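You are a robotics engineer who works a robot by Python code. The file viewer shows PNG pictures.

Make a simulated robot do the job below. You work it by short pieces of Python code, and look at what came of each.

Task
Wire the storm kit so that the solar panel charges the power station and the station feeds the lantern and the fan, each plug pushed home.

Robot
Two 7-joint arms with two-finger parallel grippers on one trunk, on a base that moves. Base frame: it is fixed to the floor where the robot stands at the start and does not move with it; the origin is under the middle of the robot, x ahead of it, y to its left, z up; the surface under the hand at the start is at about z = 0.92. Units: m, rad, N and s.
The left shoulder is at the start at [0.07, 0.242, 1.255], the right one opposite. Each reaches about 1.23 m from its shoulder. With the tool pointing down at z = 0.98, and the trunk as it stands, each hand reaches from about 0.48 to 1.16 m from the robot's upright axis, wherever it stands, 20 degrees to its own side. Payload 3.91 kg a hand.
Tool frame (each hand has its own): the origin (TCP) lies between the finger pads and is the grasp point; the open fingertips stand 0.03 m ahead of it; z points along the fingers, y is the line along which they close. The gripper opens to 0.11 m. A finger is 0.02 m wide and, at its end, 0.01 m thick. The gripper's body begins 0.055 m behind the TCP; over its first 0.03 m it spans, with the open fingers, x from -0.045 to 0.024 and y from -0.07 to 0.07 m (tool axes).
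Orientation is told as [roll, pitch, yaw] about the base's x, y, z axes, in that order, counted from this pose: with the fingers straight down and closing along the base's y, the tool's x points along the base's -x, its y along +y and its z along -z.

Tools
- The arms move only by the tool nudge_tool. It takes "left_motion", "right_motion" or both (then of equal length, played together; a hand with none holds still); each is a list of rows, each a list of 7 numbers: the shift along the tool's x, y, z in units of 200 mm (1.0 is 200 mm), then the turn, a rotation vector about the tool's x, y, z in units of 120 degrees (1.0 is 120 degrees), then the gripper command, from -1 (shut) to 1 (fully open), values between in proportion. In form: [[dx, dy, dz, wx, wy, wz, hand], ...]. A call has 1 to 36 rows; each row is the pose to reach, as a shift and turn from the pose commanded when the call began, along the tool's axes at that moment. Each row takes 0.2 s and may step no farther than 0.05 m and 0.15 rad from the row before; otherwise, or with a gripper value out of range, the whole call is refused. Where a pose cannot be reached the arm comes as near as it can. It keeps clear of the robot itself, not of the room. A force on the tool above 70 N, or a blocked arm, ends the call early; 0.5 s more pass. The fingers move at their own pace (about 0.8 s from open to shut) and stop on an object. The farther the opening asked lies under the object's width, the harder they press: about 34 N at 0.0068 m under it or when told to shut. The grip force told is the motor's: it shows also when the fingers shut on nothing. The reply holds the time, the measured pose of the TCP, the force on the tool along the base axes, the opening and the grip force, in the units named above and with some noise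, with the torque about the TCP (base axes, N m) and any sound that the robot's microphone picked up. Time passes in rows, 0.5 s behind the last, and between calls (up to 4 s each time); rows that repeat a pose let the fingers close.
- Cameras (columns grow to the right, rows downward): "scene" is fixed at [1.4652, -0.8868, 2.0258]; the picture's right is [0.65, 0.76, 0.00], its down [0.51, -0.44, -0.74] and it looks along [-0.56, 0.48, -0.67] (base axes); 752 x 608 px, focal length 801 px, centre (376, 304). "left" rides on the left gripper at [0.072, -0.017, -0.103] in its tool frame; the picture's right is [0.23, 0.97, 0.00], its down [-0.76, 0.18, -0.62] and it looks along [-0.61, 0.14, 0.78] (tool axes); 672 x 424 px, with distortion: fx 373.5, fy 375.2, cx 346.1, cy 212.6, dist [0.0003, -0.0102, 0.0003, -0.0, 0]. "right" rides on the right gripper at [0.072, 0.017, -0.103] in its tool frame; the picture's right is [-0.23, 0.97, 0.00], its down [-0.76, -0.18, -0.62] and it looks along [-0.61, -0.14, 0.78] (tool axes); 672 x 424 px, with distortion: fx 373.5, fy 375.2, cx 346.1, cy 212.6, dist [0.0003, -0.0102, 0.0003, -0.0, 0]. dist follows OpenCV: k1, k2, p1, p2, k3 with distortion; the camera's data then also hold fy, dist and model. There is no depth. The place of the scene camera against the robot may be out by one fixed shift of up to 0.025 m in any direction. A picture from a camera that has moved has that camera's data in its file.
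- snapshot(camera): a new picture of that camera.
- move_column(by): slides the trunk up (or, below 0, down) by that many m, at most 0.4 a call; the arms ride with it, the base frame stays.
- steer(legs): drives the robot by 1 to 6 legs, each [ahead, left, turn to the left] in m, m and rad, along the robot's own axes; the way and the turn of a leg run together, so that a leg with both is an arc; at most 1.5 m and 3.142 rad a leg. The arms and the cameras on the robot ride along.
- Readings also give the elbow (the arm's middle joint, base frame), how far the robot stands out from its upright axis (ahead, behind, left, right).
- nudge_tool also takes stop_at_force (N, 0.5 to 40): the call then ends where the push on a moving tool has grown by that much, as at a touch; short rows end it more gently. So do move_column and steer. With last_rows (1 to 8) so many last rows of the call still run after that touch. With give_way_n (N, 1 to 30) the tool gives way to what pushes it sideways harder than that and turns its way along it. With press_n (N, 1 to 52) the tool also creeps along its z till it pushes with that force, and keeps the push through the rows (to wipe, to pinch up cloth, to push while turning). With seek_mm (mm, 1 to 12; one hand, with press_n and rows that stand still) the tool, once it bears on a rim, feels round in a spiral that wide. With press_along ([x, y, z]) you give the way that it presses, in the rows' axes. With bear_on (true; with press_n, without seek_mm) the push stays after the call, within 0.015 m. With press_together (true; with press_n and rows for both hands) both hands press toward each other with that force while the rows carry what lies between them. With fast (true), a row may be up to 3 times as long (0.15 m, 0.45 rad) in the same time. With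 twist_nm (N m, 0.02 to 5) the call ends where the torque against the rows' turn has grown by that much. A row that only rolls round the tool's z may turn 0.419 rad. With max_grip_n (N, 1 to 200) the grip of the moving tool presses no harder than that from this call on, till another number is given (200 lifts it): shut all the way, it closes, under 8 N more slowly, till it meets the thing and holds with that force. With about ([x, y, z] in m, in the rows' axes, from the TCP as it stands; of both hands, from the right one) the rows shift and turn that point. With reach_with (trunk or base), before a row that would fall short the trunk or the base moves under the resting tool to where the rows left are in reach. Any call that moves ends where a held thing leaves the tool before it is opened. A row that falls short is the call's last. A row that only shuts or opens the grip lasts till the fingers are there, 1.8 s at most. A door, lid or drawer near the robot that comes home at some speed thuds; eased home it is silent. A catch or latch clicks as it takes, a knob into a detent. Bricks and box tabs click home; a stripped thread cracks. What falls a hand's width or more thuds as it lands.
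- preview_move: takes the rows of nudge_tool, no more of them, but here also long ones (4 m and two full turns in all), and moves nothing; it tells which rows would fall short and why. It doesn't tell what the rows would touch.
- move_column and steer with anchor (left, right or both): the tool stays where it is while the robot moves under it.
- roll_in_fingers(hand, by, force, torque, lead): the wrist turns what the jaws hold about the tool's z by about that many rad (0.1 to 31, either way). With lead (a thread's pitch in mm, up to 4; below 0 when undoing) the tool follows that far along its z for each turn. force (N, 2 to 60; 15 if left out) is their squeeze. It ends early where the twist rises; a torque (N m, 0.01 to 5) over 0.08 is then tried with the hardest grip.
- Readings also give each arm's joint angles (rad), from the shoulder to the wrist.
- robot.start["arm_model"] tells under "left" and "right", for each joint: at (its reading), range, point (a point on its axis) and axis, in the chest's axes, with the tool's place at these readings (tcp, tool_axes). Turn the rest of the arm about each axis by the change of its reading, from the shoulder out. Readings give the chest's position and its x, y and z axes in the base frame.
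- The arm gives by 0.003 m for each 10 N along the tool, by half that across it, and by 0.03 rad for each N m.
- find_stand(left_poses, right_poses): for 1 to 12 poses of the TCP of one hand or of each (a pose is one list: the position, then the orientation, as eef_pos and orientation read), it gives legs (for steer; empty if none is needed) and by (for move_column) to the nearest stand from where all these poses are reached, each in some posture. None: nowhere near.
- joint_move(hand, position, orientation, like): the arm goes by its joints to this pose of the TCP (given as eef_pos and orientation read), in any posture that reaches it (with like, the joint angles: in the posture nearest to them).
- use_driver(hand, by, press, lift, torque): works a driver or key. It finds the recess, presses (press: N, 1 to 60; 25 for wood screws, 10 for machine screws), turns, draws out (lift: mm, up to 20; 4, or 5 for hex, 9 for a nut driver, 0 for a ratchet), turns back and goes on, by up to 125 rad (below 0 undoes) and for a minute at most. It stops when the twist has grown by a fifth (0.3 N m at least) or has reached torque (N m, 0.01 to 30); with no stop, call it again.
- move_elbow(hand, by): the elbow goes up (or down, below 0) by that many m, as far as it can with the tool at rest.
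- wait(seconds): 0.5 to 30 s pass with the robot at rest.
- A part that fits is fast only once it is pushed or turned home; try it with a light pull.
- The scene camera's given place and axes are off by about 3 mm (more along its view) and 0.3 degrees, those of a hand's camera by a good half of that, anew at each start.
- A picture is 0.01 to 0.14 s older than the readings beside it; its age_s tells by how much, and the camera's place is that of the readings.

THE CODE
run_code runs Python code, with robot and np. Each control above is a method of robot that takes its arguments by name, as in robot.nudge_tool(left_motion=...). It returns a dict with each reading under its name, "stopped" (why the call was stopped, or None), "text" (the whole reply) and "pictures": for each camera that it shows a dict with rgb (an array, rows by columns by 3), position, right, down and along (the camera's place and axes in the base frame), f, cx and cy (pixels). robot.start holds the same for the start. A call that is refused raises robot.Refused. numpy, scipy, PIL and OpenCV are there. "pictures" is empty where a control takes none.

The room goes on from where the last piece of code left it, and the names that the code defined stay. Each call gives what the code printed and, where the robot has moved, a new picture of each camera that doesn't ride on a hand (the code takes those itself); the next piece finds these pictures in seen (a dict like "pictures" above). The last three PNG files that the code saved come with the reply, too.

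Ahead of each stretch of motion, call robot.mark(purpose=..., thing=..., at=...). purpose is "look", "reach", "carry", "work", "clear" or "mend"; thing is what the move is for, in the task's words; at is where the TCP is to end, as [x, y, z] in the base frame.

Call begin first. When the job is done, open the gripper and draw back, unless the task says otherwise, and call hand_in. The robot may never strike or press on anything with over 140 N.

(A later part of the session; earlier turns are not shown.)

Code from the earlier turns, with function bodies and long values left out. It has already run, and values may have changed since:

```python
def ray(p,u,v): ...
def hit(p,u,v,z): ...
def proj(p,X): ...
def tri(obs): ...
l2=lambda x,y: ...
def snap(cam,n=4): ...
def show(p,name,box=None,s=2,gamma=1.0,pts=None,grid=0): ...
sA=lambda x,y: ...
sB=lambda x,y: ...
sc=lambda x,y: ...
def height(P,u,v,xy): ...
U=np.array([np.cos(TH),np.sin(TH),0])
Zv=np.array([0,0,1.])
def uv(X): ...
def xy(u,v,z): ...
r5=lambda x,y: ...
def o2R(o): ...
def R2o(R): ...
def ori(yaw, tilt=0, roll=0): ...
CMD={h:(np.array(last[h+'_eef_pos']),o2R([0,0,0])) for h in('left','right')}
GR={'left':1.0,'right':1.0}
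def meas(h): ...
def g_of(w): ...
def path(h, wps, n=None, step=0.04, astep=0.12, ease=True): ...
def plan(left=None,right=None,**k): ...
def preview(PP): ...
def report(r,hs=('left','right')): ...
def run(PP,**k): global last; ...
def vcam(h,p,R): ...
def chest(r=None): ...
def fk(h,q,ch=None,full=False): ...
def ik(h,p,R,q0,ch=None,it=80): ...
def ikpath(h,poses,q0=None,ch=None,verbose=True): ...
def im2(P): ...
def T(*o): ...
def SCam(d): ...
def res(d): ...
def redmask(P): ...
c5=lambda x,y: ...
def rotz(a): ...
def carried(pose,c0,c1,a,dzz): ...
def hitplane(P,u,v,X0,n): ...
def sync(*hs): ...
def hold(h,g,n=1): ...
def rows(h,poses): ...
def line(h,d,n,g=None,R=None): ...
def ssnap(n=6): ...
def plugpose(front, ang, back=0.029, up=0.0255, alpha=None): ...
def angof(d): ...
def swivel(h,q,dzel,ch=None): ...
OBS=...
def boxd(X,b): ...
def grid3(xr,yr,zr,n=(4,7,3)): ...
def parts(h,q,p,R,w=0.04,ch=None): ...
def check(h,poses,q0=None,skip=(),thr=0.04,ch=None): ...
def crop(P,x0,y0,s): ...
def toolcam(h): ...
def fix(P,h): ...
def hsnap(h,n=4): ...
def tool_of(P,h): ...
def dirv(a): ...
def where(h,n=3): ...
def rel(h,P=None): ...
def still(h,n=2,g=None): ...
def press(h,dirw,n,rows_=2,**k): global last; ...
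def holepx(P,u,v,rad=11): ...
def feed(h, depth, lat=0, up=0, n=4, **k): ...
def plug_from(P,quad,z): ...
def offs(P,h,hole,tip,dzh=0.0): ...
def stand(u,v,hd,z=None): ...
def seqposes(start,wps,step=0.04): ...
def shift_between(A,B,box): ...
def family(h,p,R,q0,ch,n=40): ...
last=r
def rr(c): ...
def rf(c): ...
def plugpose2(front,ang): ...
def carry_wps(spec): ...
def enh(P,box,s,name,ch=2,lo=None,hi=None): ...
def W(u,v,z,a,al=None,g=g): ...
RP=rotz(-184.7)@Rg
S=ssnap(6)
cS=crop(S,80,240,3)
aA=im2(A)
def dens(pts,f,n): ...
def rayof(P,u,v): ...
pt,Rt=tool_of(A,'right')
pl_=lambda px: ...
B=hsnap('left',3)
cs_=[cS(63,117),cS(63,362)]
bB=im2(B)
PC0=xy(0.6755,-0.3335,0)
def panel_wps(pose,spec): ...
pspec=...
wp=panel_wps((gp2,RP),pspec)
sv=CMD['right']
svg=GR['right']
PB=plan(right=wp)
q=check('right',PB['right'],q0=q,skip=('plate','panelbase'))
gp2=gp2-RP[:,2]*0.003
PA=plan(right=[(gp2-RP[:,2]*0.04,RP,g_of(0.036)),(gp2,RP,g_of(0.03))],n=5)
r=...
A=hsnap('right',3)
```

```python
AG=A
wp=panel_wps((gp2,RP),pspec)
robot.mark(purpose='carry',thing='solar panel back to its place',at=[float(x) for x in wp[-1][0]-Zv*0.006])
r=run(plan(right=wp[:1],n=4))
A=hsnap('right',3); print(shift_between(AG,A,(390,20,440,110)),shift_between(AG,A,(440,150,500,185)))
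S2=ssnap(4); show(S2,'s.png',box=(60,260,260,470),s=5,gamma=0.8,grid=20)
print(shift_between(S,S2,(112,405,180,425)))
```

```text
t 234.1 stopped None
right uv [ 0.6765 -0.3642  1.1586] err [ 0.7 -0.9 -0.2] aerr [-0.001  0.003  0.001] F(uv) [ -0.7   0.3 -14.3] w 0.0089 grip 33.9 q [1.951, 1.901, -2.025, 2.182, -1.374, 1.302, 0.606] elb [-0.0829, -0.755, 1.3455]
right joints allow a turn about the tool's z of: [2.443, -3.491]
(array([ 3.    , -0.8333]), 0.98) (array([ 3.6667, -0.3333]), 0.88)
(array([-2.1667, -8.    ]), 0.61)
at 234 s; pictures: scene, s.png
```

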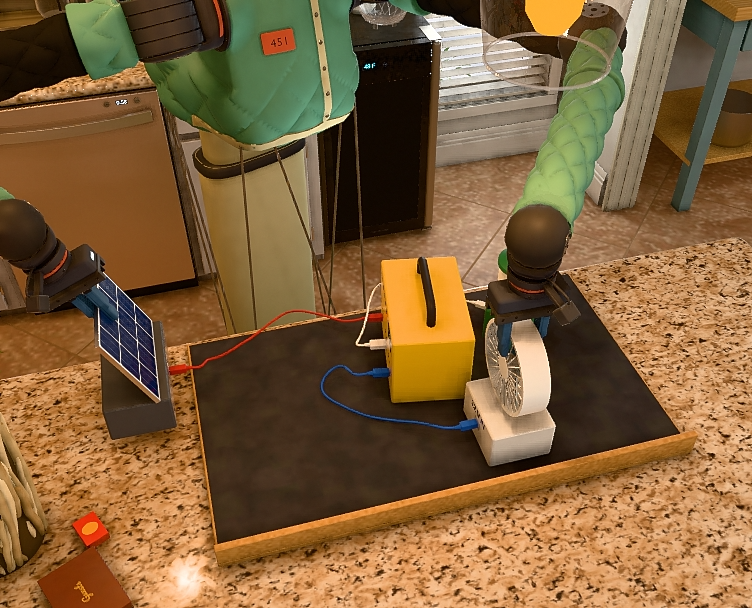

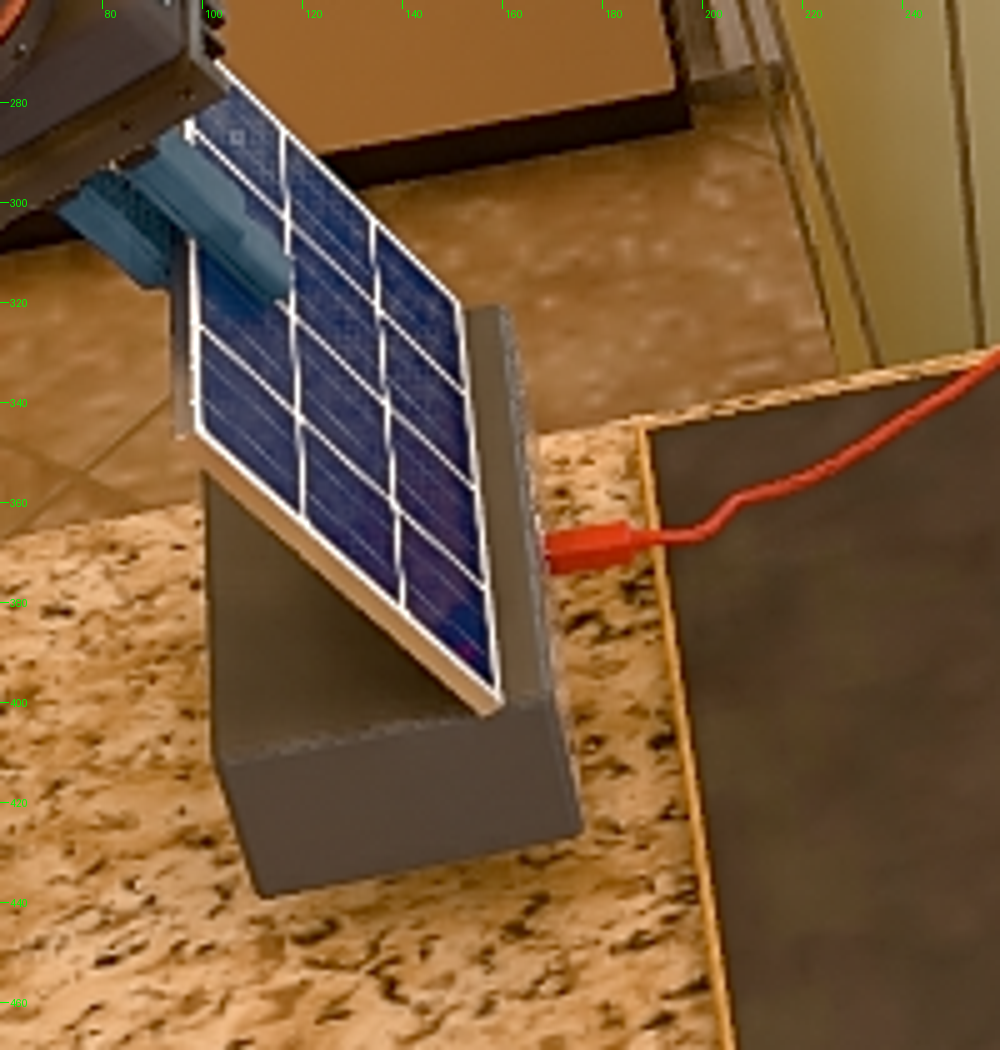

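```python
PB=plan(right=wp[1:],astep=0.11); full=PB['right']; print(len(full))
th=[(angof(-p[1][:,0])-180)%360+90 for p in full]; k=int(np.argmax(np.array(th)>222))+1; print(np.round(th),k)
r=run({'right':full[:k]})
S2=ssnap(4); show(S2,'s.png',box=(140,230,440,470),s=4,gamma=0.7,grid=20)
A=hsnap('right',3); show(A,'a.png',s=2,gamma=0.7)
```

```text
30
[ 92.  97. 103. 109. 115. 121. 128. 134. 140. 146. 152. 158. 165. 171.
 177. 183. 189. 196. 202. 208. 214. 220. 226. 233. 239. 245. 251. 257.
 262. 264.] 23
t 239.5 stopped None
right uv [ 0.7066 -0.1314  1.159 ] err [ 1.4 -0.7  0.3] aerr [ 0.005  0.001 -0.008] F(uv) [ -0.5   0.1 -13.1] w 0.0086 grip 34.2 q [1.861, 1.103, -2.077, 2.117, -1.375, 1.669, -1.061] elb [0.3144, -0.736, 1.4775]
right joints allow a turn about the tool's z of: [4.014, -1.92]
at 240 s; pictures: scene, s.png, a.png
```

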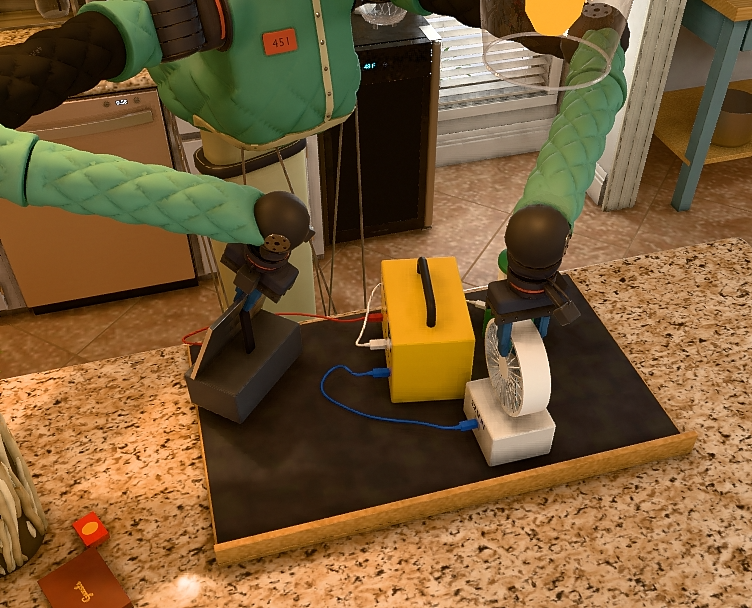

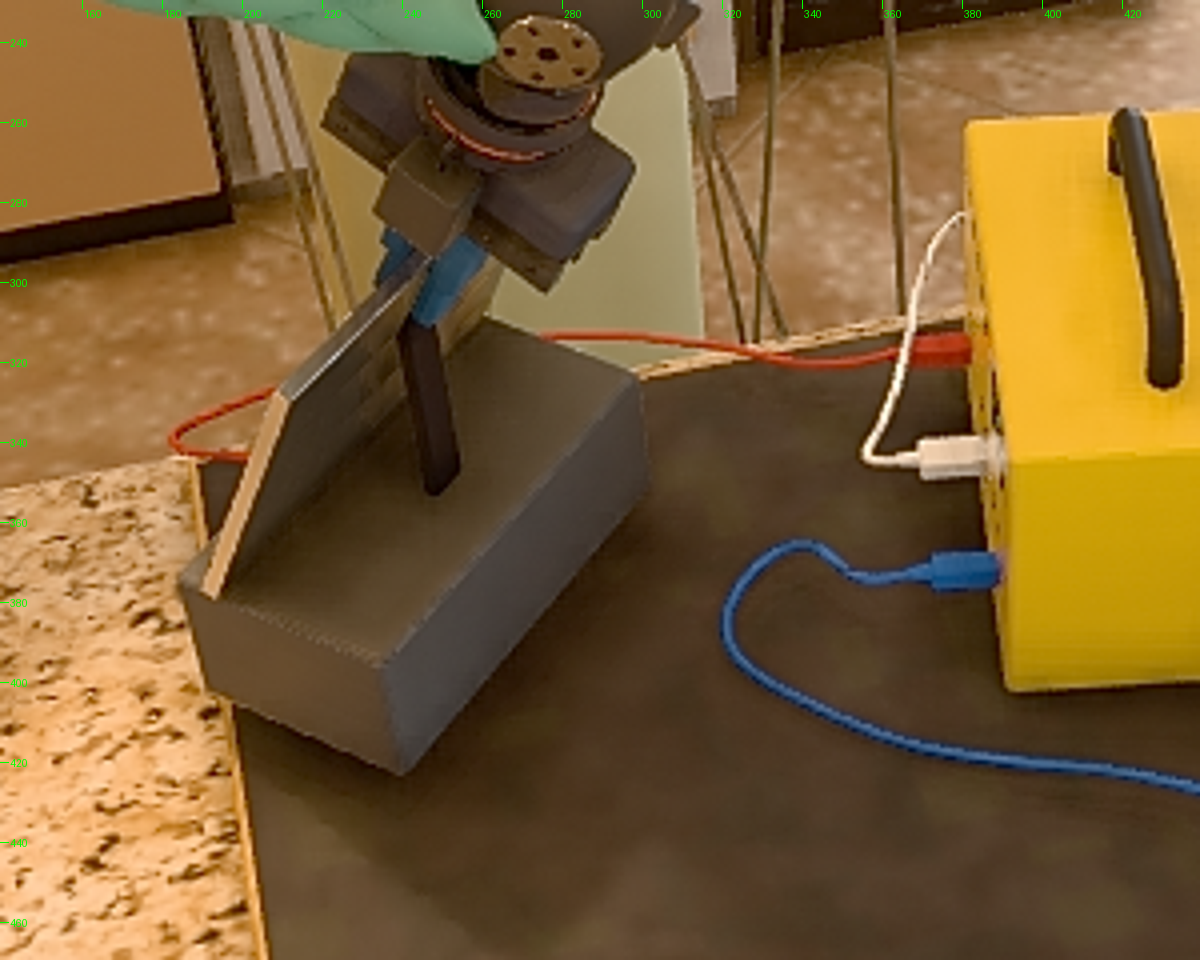

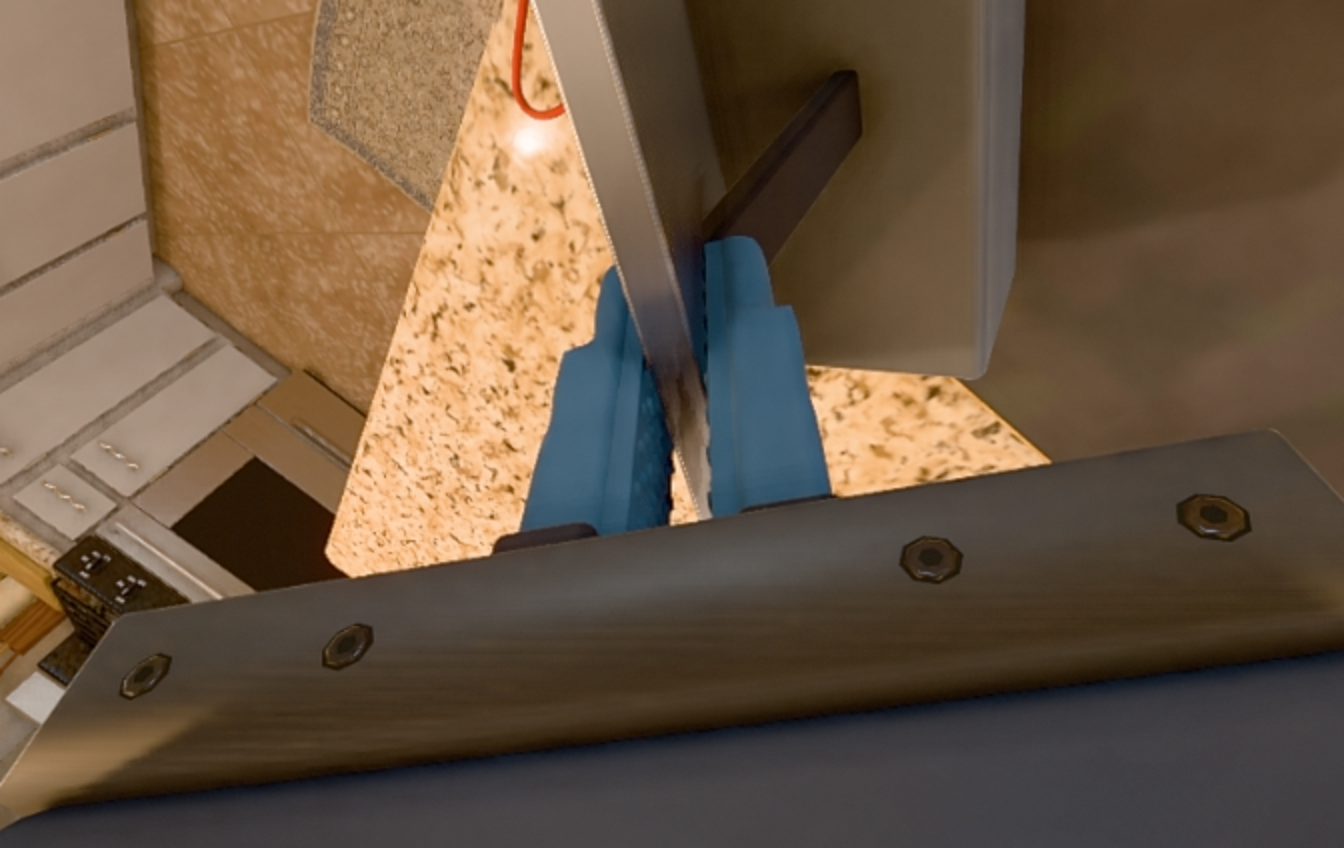

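```python
r=run({'right':full[k:]},stop_at_force=4)
S2=ssnap(4); show(S2,'s.png',box=(140,230,440,470),s=4,gamma=0.7,grid=20)
A=hsnap('right',3); show(A,'a.png',s=2,gamma=0.7)
```

```text
t 243.0 stopped None
right uv [ 0.693  -0.0585  1.1471] err [0.4 1.4 0.3] aerr [-0.001 -0.001 -0.001] F(uv) [ -1.    0.6 -12.2] w 0.0086 grip 33.9 q [1.852, 0.922, -2.089, 2.187, -1.562, 1.669, -1.463] elb [0.3995, -0.6874, 1.4899]
right joints allow a turn about the tool's z of: [4.363, -1.396]
at 243 s; pictures: scene, s.png, a.png
```

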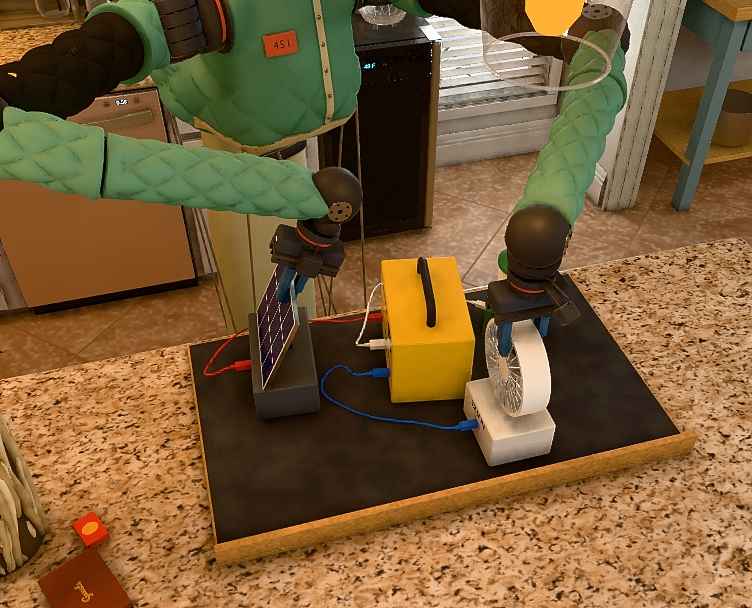

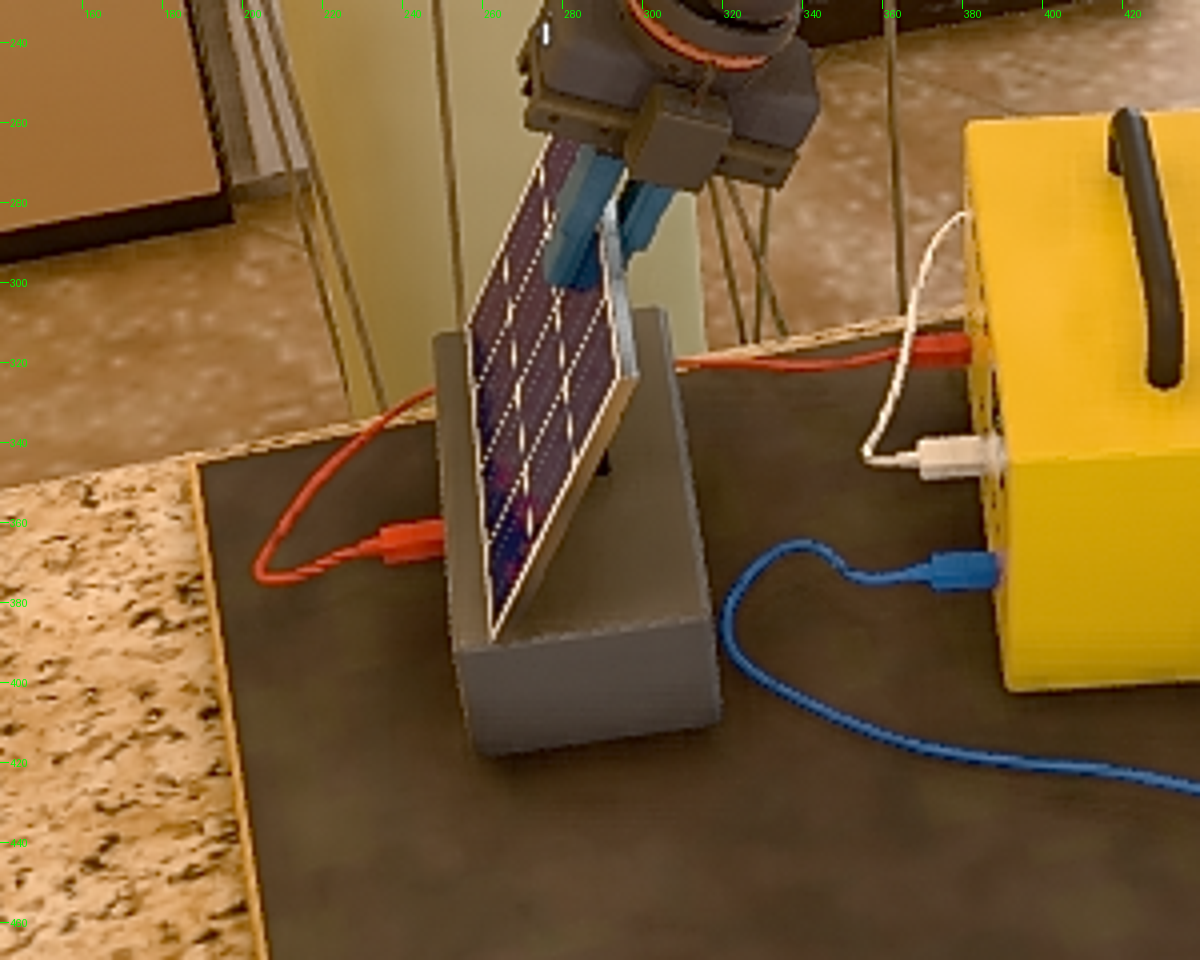

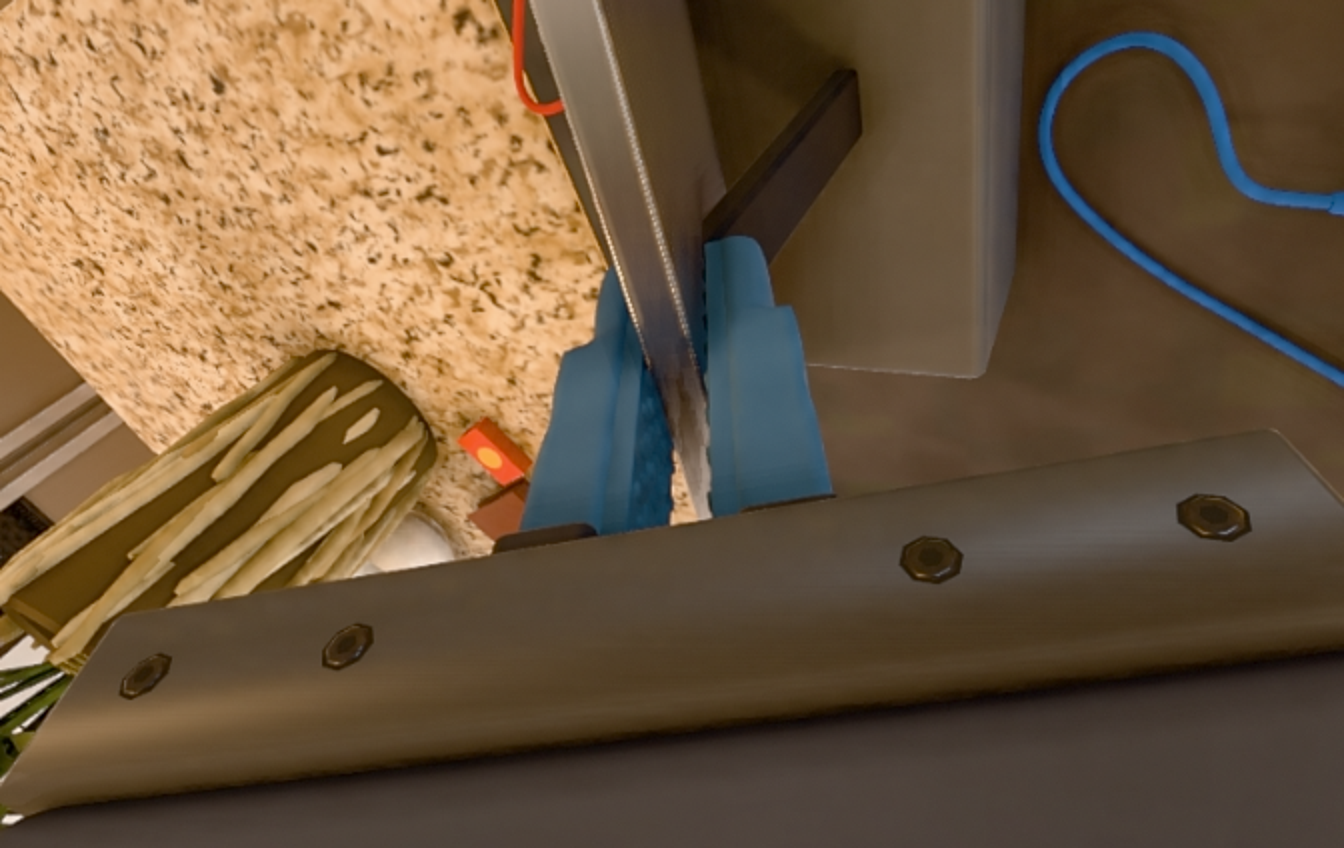

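```python
r=run({'right':line('right',-Zv*0.0075,3)+[(CMD['right'][0]-Zv*0.0075,CMD['right'][1],-1)]*2})
```

```text
t 244.3 stopped None
right uv [ 0.6944 -0.0574  1.1426] err [2.2 1.8 3.3] aerr [-0.006  0.001 -0.001] F(uv) [ 1.5  2.2 -5.3] w 0.0086 grip 33.7 q [1.843, 0.916, -2.091, 2.18, -1.569, 1.669, -1.461] elb [0.3999, -0.6859, 1.4898]
right joints allow a turn about the tool's z of: [4.363, -1.396]
at 244 s; pictures: scene
```

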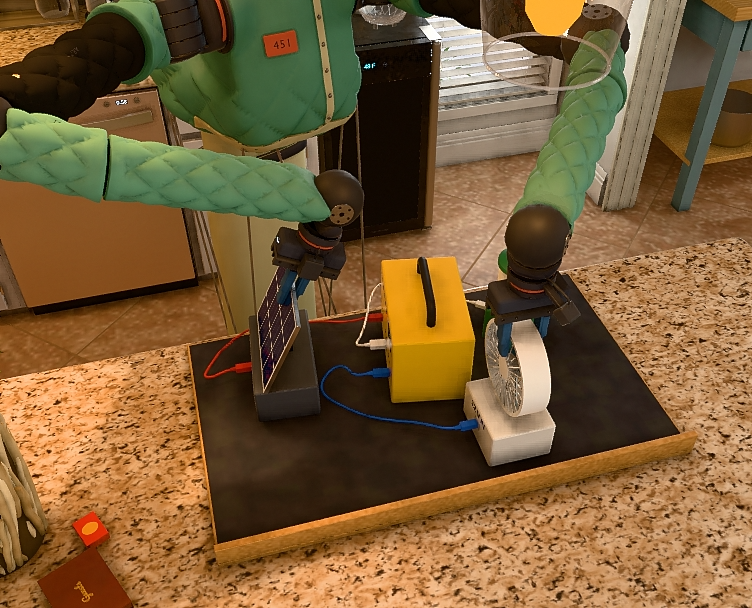

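```python
r=run({'right':line('right',-Zv*0.002,1)+[(CMD['right'][0]-Zv*0.002,CMD['right'][1],-1)]})
p1,R1=CMD['right']; p1=p1+Zv*0.002; g=g_of(0.04)
robot.mark(purpose='clear',thing='solar panel',at=[float(x) for x in p1-R1[:,2]*0.08])
r=run({'right':[(CMD['right'][0],R1,g),(p1,R1,g)]+[(p1-R1[:,2]*x,R1,g) for x in (0.003,0.02,0.05,0.075,0.085)]})
S3=ssnap(6); show(S3,'s.png',box=(180,230,580,490),s=3.5,gamma=0.7,grid=20)
A=hsnap('right',3); show(A,'a.png',s=2,gamma=0.7)
print(uv(last['left_force']),uv(meas('left')[0]))
```

```text
t 245.0 stopped None
right uv [ 0.6945 -0.0568  1.1424] err [2.5 2.3 5.1] aerr [-0.008  0.002 -0.001] F(uv) [1.5 4.9 1.6] w 0.0086 grip 33.5 q [1.841, 0.915, -2.091, 2.178, -1.569, 1.67, -1.461] elb [0.4042, -0.6846, 1.4907]
right joints allow a turn about the tool's z of: [4.363, -1.396]
t 247.8 stopped None
right uv [ 0.6983 -0.0247  1.2168] err [ 1.  -1.1  0.5] aerr [ 0.001 -0.004 -0.003] F(uv) [ 0.8 -0.2 -0.1] w 0.0397 grip 0.0 q [1.911, 0.873, -2.011, 2.162, -1.447, 1.737, -1.457] elb [0.4114, -0.6701, 1.5247]
right joints allow a turn about the tool's z of: [4.538, -1.396]
[-1.8682  0.4471  8.8   ] [0.9219 0.2563 1.1642]
at 248 s; pictures: scene, s.png, a.png
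```

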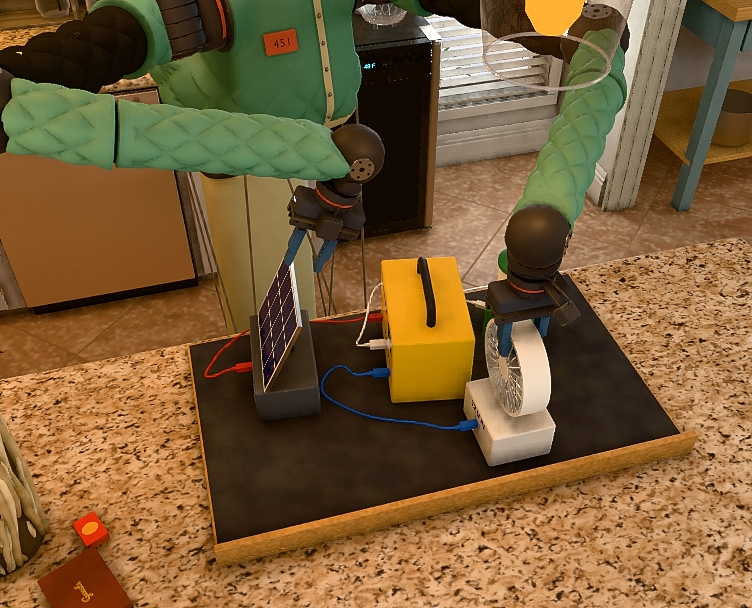

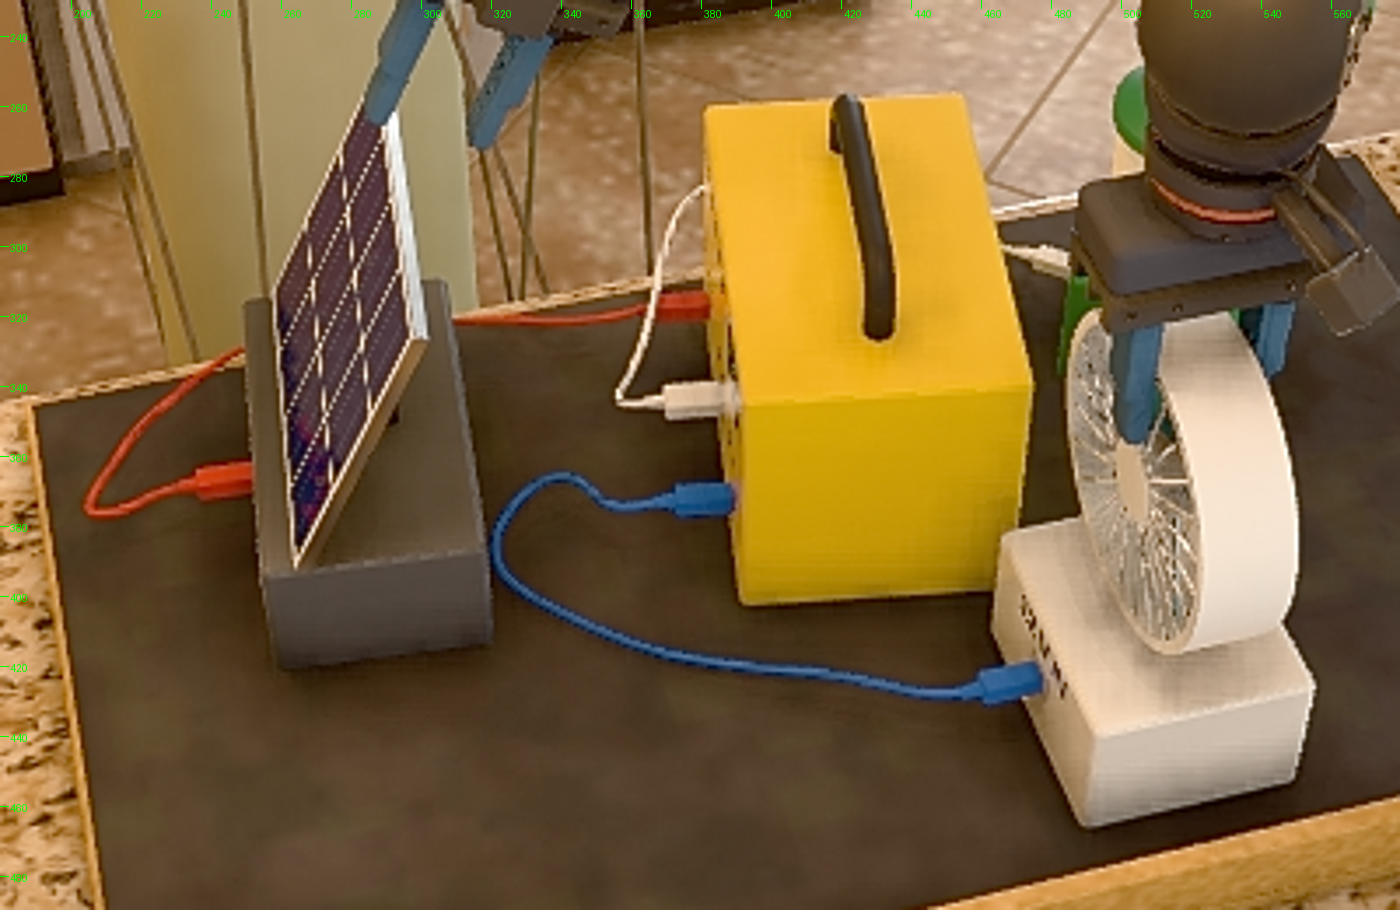

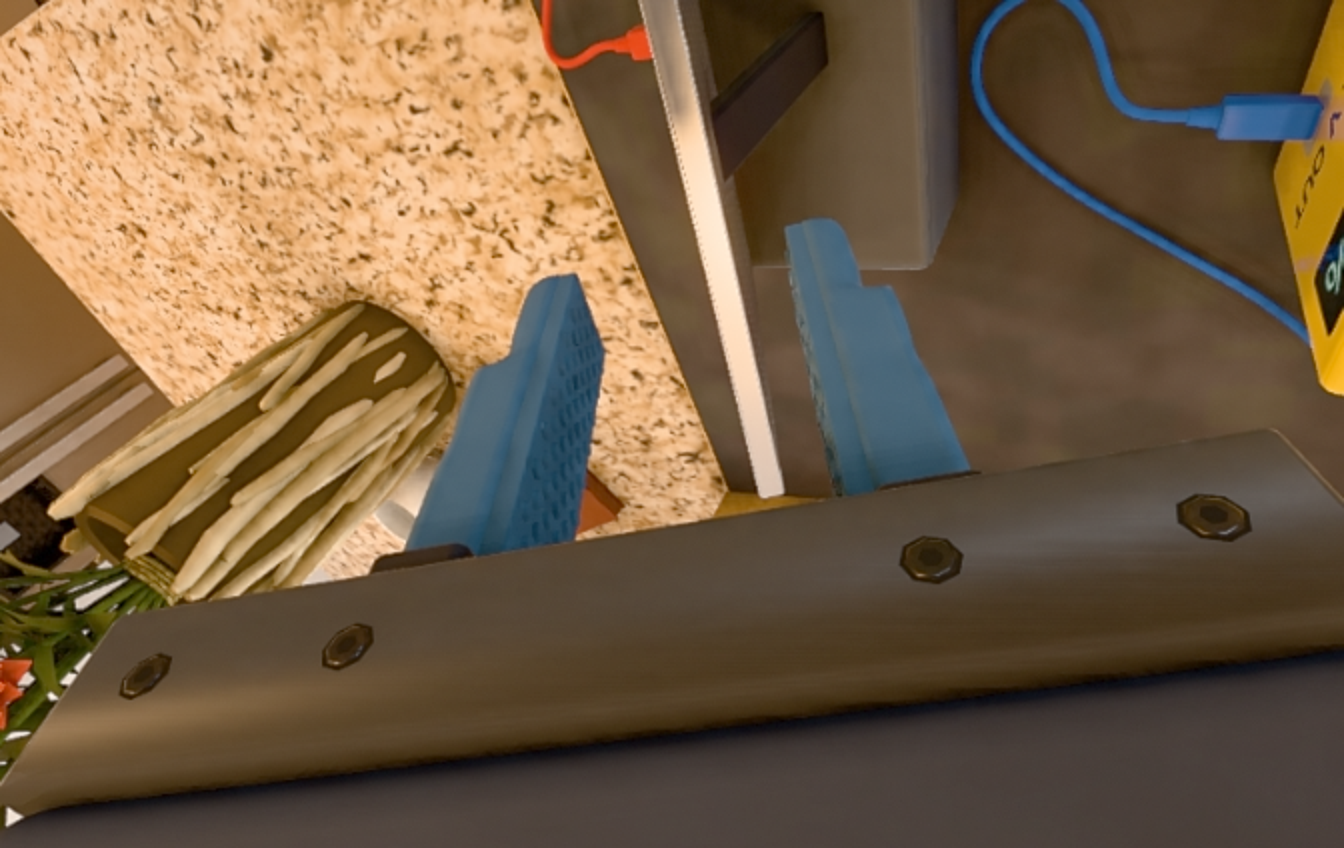

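```python
OBS['panelbase']=(0.692,-0.088,-6,0.1,0.053,0.93,1.003); OBS['plate']=(0.692,-0.088,-6,0.1,0.04,1.0,1.152)
sync('left'); print(uv(CMD['left'][0]))
zc=1.168
wl=[(xy(0.922,0.2555,zc),ori(180),-1),(xy(0.926,0.225,zc),ori(160),-1),(xy(0.931,0.183,zc),ori(130),-1),(xy(0.939,0.152,zc),ori(106),-1)]
pr,Rr=CMD['right']
wr=[(xy(0.64,-0.07,1.265),ori(-5,0,-12),g_of(0.06)),(xy(0.50,-0.16,1.29),ori(10,0,0),g_of(0.08))]
PP=plan(left=wl,right=wr,n=17); r=preview(PP)
check('left',PP['left'],skip=('fanbase','fanhead')); check('right',PP['right'])
for p,R_,_ in PP['left'][::2]:
    yaw=angof(-R_[:,0])%360; e1=dirv(yaw+90); e2=dirv(yaw)
    cs=[uv(p+a*0.055*e1+b*0.066*e2) for a in(-1,1) for b in(-1,1)]; tail=uv(p+e1*0.097)
    print(round(yaw),uv(p),'max u %.3f min u %.3f'%(max(c[0] for c in cs),min(c[0] for c in cs)),'tail',tail[:2])
```

```text
[0.9219 0.2563 1.1642]
17 rows: right hand would fall short: row 12, 13, 14, 15, 16, 17 (row 12: joint 4 at its end (1 is at the shoulder); short by 0.01 m and 0.017 rad; the last pose is in reach with the trunk moved by -0.2 m; with reach_with the robot looks for a place from which the rows are in reach)
left q [ 1.58  0.04 -1.71  1.11 -1.5   1.45 -0.58] ikerr 0.0001 elbow [0.5399 0.449  1.4135] {}
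right q [ 0.72  1.25 -0.41  2.48 -1.31  1.98 -1.8 ] ikerr 0.0785 elbow [ 0.5023 -0.608   1.2989] {}
180 [0.922  0.2557 1.1678] max u 0.988 min u 0.856 tail [0.922  0.1587]
172 [0.9233 0.2453 1.168 ] max u 0.997 min u 0.850 tail [0.9091 0.1493]
162 [0.9257 0.2274 1.168 ] max u 1.006 min u 0.846 tail [0.895  0.1354]
152 [0.9273 0.2128 1.168 ] max u 1.012 min u 0.843 tail [0.8811 0.1275]
142 [0.9286 0.1987 1.168 ] max u 1.015 min u 0.843 tail [0.8683 0.1227]
132 [0.9306 0.185  1.168 ] max u 1.016 min u 0.846 tail [0.858  0.1207]
122 [0.9335 0.1718 1.168 ] max u 1.015 min u 0.852 tail [0.8508 0.1211]
112 [0.9369 0.1589 1.168 ] max u 1.012 min u 0.862 tail [0.8466 0.1234]
106 [0.939 0.152 1.168] max u 1.010 min u 0.868 tail [0.8458 0.1253]
at 248 s; pictures: scene
```

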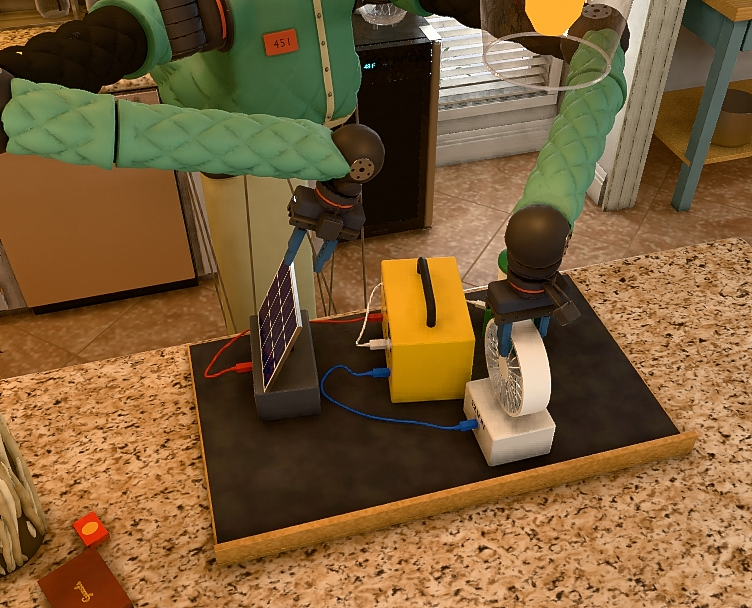

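```python
robot.mark(purpose='carry',thing='fan back to its place',at=[float(x) for x in xy(0.939,0.152,1.163)])
r=run({'left':line('left',Zv*0.005,2)})
sync('left'); B=hsnap('left',2); print(uv(tool_of(B,'left')[0]))
wr=[(xy(0.66,-0.08,1.262),ori(0,3,-12),g_of(0.06)),(xy(0.56,-0.27,1.28),ori(20,15,0),g_of(0.08))]
PP=plan(left=wl,right=wr,n=17); r=preview(PP); check('right',PP['right'])
```

```text
t 248.4 stopped None
left uv [0.9219 0.2563 1.1642] err [ 0.  0. -5.] aerr [ 0.     0.    -0.009] F(uv) [ 1.1 -1.7  1.1] w 0.0439 grip 34.3 q [1.613, 0.225, -1.74, 1.26, -1.491, 1.424, 0.67] elb [0.6801, 0.2722, 1.4288]
left joints allow a turn about the tool's z of: [3.665, -2.269]
[0.9225 0.2554 1.1631]
17 rows: right hand would fall short: row 11, 12, 13, 14, 15, 16, 17 (row 11: joint 4 at its end (1 is at the shoulder); short by 0.007 m and 0.017 rad; the last pose is in reach with the trunk moved by -0.15 m; with reach_with the robot looks for a place from which the rows are in reach)
right q [-0.62  1.26  0.93  2.48 -1.58  1.76 -2.47] ikerr 0.0558 elbow [ 0.3132 -0.6935  1.2921] {}
at 248 s; pictures: scene
```

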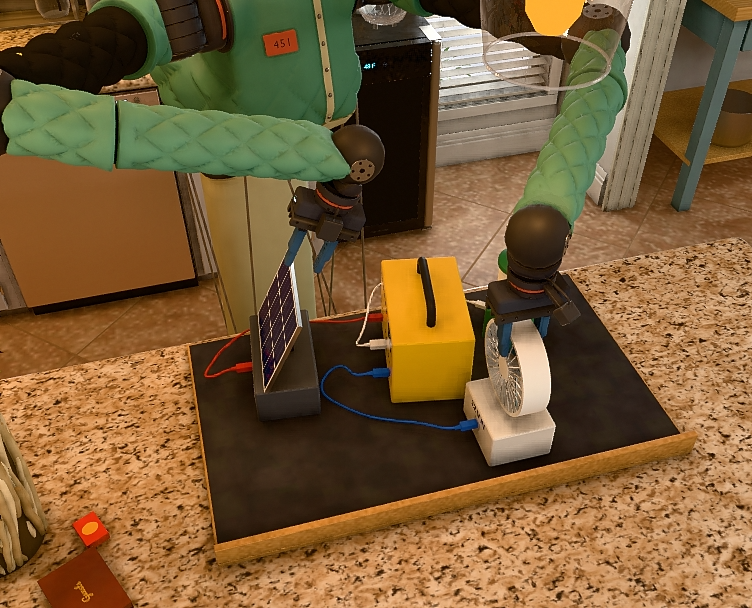

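```python
wl=[(xy(0.922,0.2555,1.171),ori(180),-1),(xy(0.926,0.225,1.17),ori(160),-1),(xy(0.931,0.183,1.1685),ori(130),-1),(xy(0.939,0.152,1.1675),ori(106),-1)]
wr=[(xy(0.675,-0.09,1.262),ori(0,0,-12),g_of(0.06)),(xy(0.62,-0.33,1.27),ori(20,0,0),g_of(0.08))]
PP=plan(left=wl,right=wr,n=17)
PP['left']=[(wl[0][0]-Zv*0.002,wl[0][1],-1),wl[0]]+PP['left'][1:]; PP['right']=plan(right=wr,n=18)['right']
r=preview(PP); check('right',PP['right']); print([round(p[0][2],4) for p in PP['left']])
```

```text
18 rows: every row is in reach
right q [ 2.07  1.8  -1.89  2.38 -1.52  1.77 -2.54] ikerr 0.0002 elbow [ 0.3054 -0.7069  1.3617] {}
[np.float64(1.169), np.float64(1.171), np.float64(1.1709), np.float64(1.1707), np.float64(1.1704), np.float64(1.1701), np.float64(1.1698), np.float64(1.1696), np.float64(1.1693), np.float64(1.1691), np.float64(1.1688), np.float64(1.1686), np.float64(1.1683), np.float64(1.1681), np.float64(1.1679), np.float64(1.1677), np.float64(1.1676), np.float64(1.1675)]
at 248 s; pictures: scene
```

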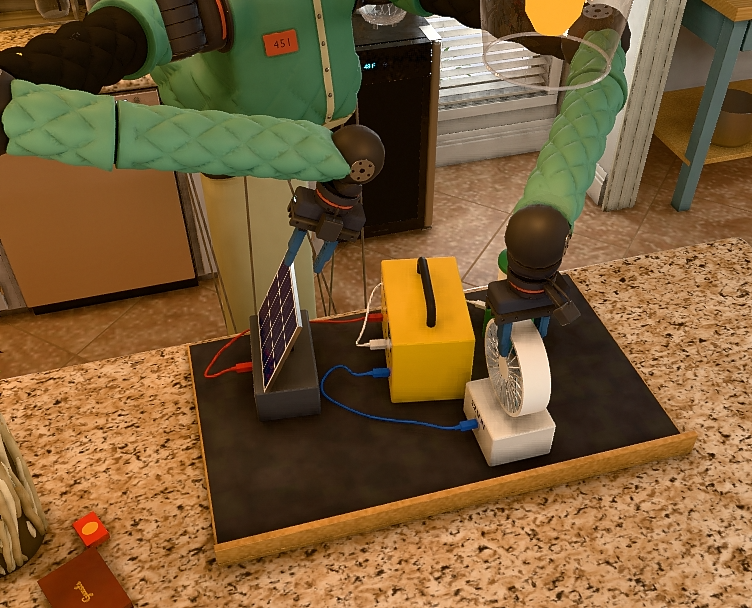

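```python
r=run(PP)
S4=ssnap(6); show(S4,'s.png',box=(180,230,580,510),s=3.5,gamma=0.7,grid=20)
A=hsnap('right',3); show(A,'a.png',s=2,gamma=0.7)
B=hsnap('left',3); show(B,'b.png',s=2,gamma=0.7)
```

```text
t 253.1 stopped None
left uv [0.9393 0.152  1.1638] err [ 0.2 -0.1 -3.7] aerr [ 0.001 -0.007  0.001] F(uv) [ 2.   2.1 -7.1] w 0.0439 grip 34.2 q [1.59, 0.073, -1.698, 1.168, -1.515, 1.45, -0.548] elb [0.677, 0.1902, 1.4155]
right uv [ 0.6194 -0.3296  1.2697] err [-0.4  0.7 -0.3] aerr [-0.001 -0.003 -0.   ] F(uv) [1.3 0.1 0.4] w 0.0798 grip 0.1 q [2.056, 1.805, -1.843, 2.41, -1.506, 1.778, -2.517] elb [-0.0306, -0.7707, 1.3566]
left joints allow a turn about the tool's z of: [2.269, -3.491] | right joints allow a turn about the tool's z of: [5.411, -0.349]
at 253 s; pictures: scene, s.png, a.png, b.png
```

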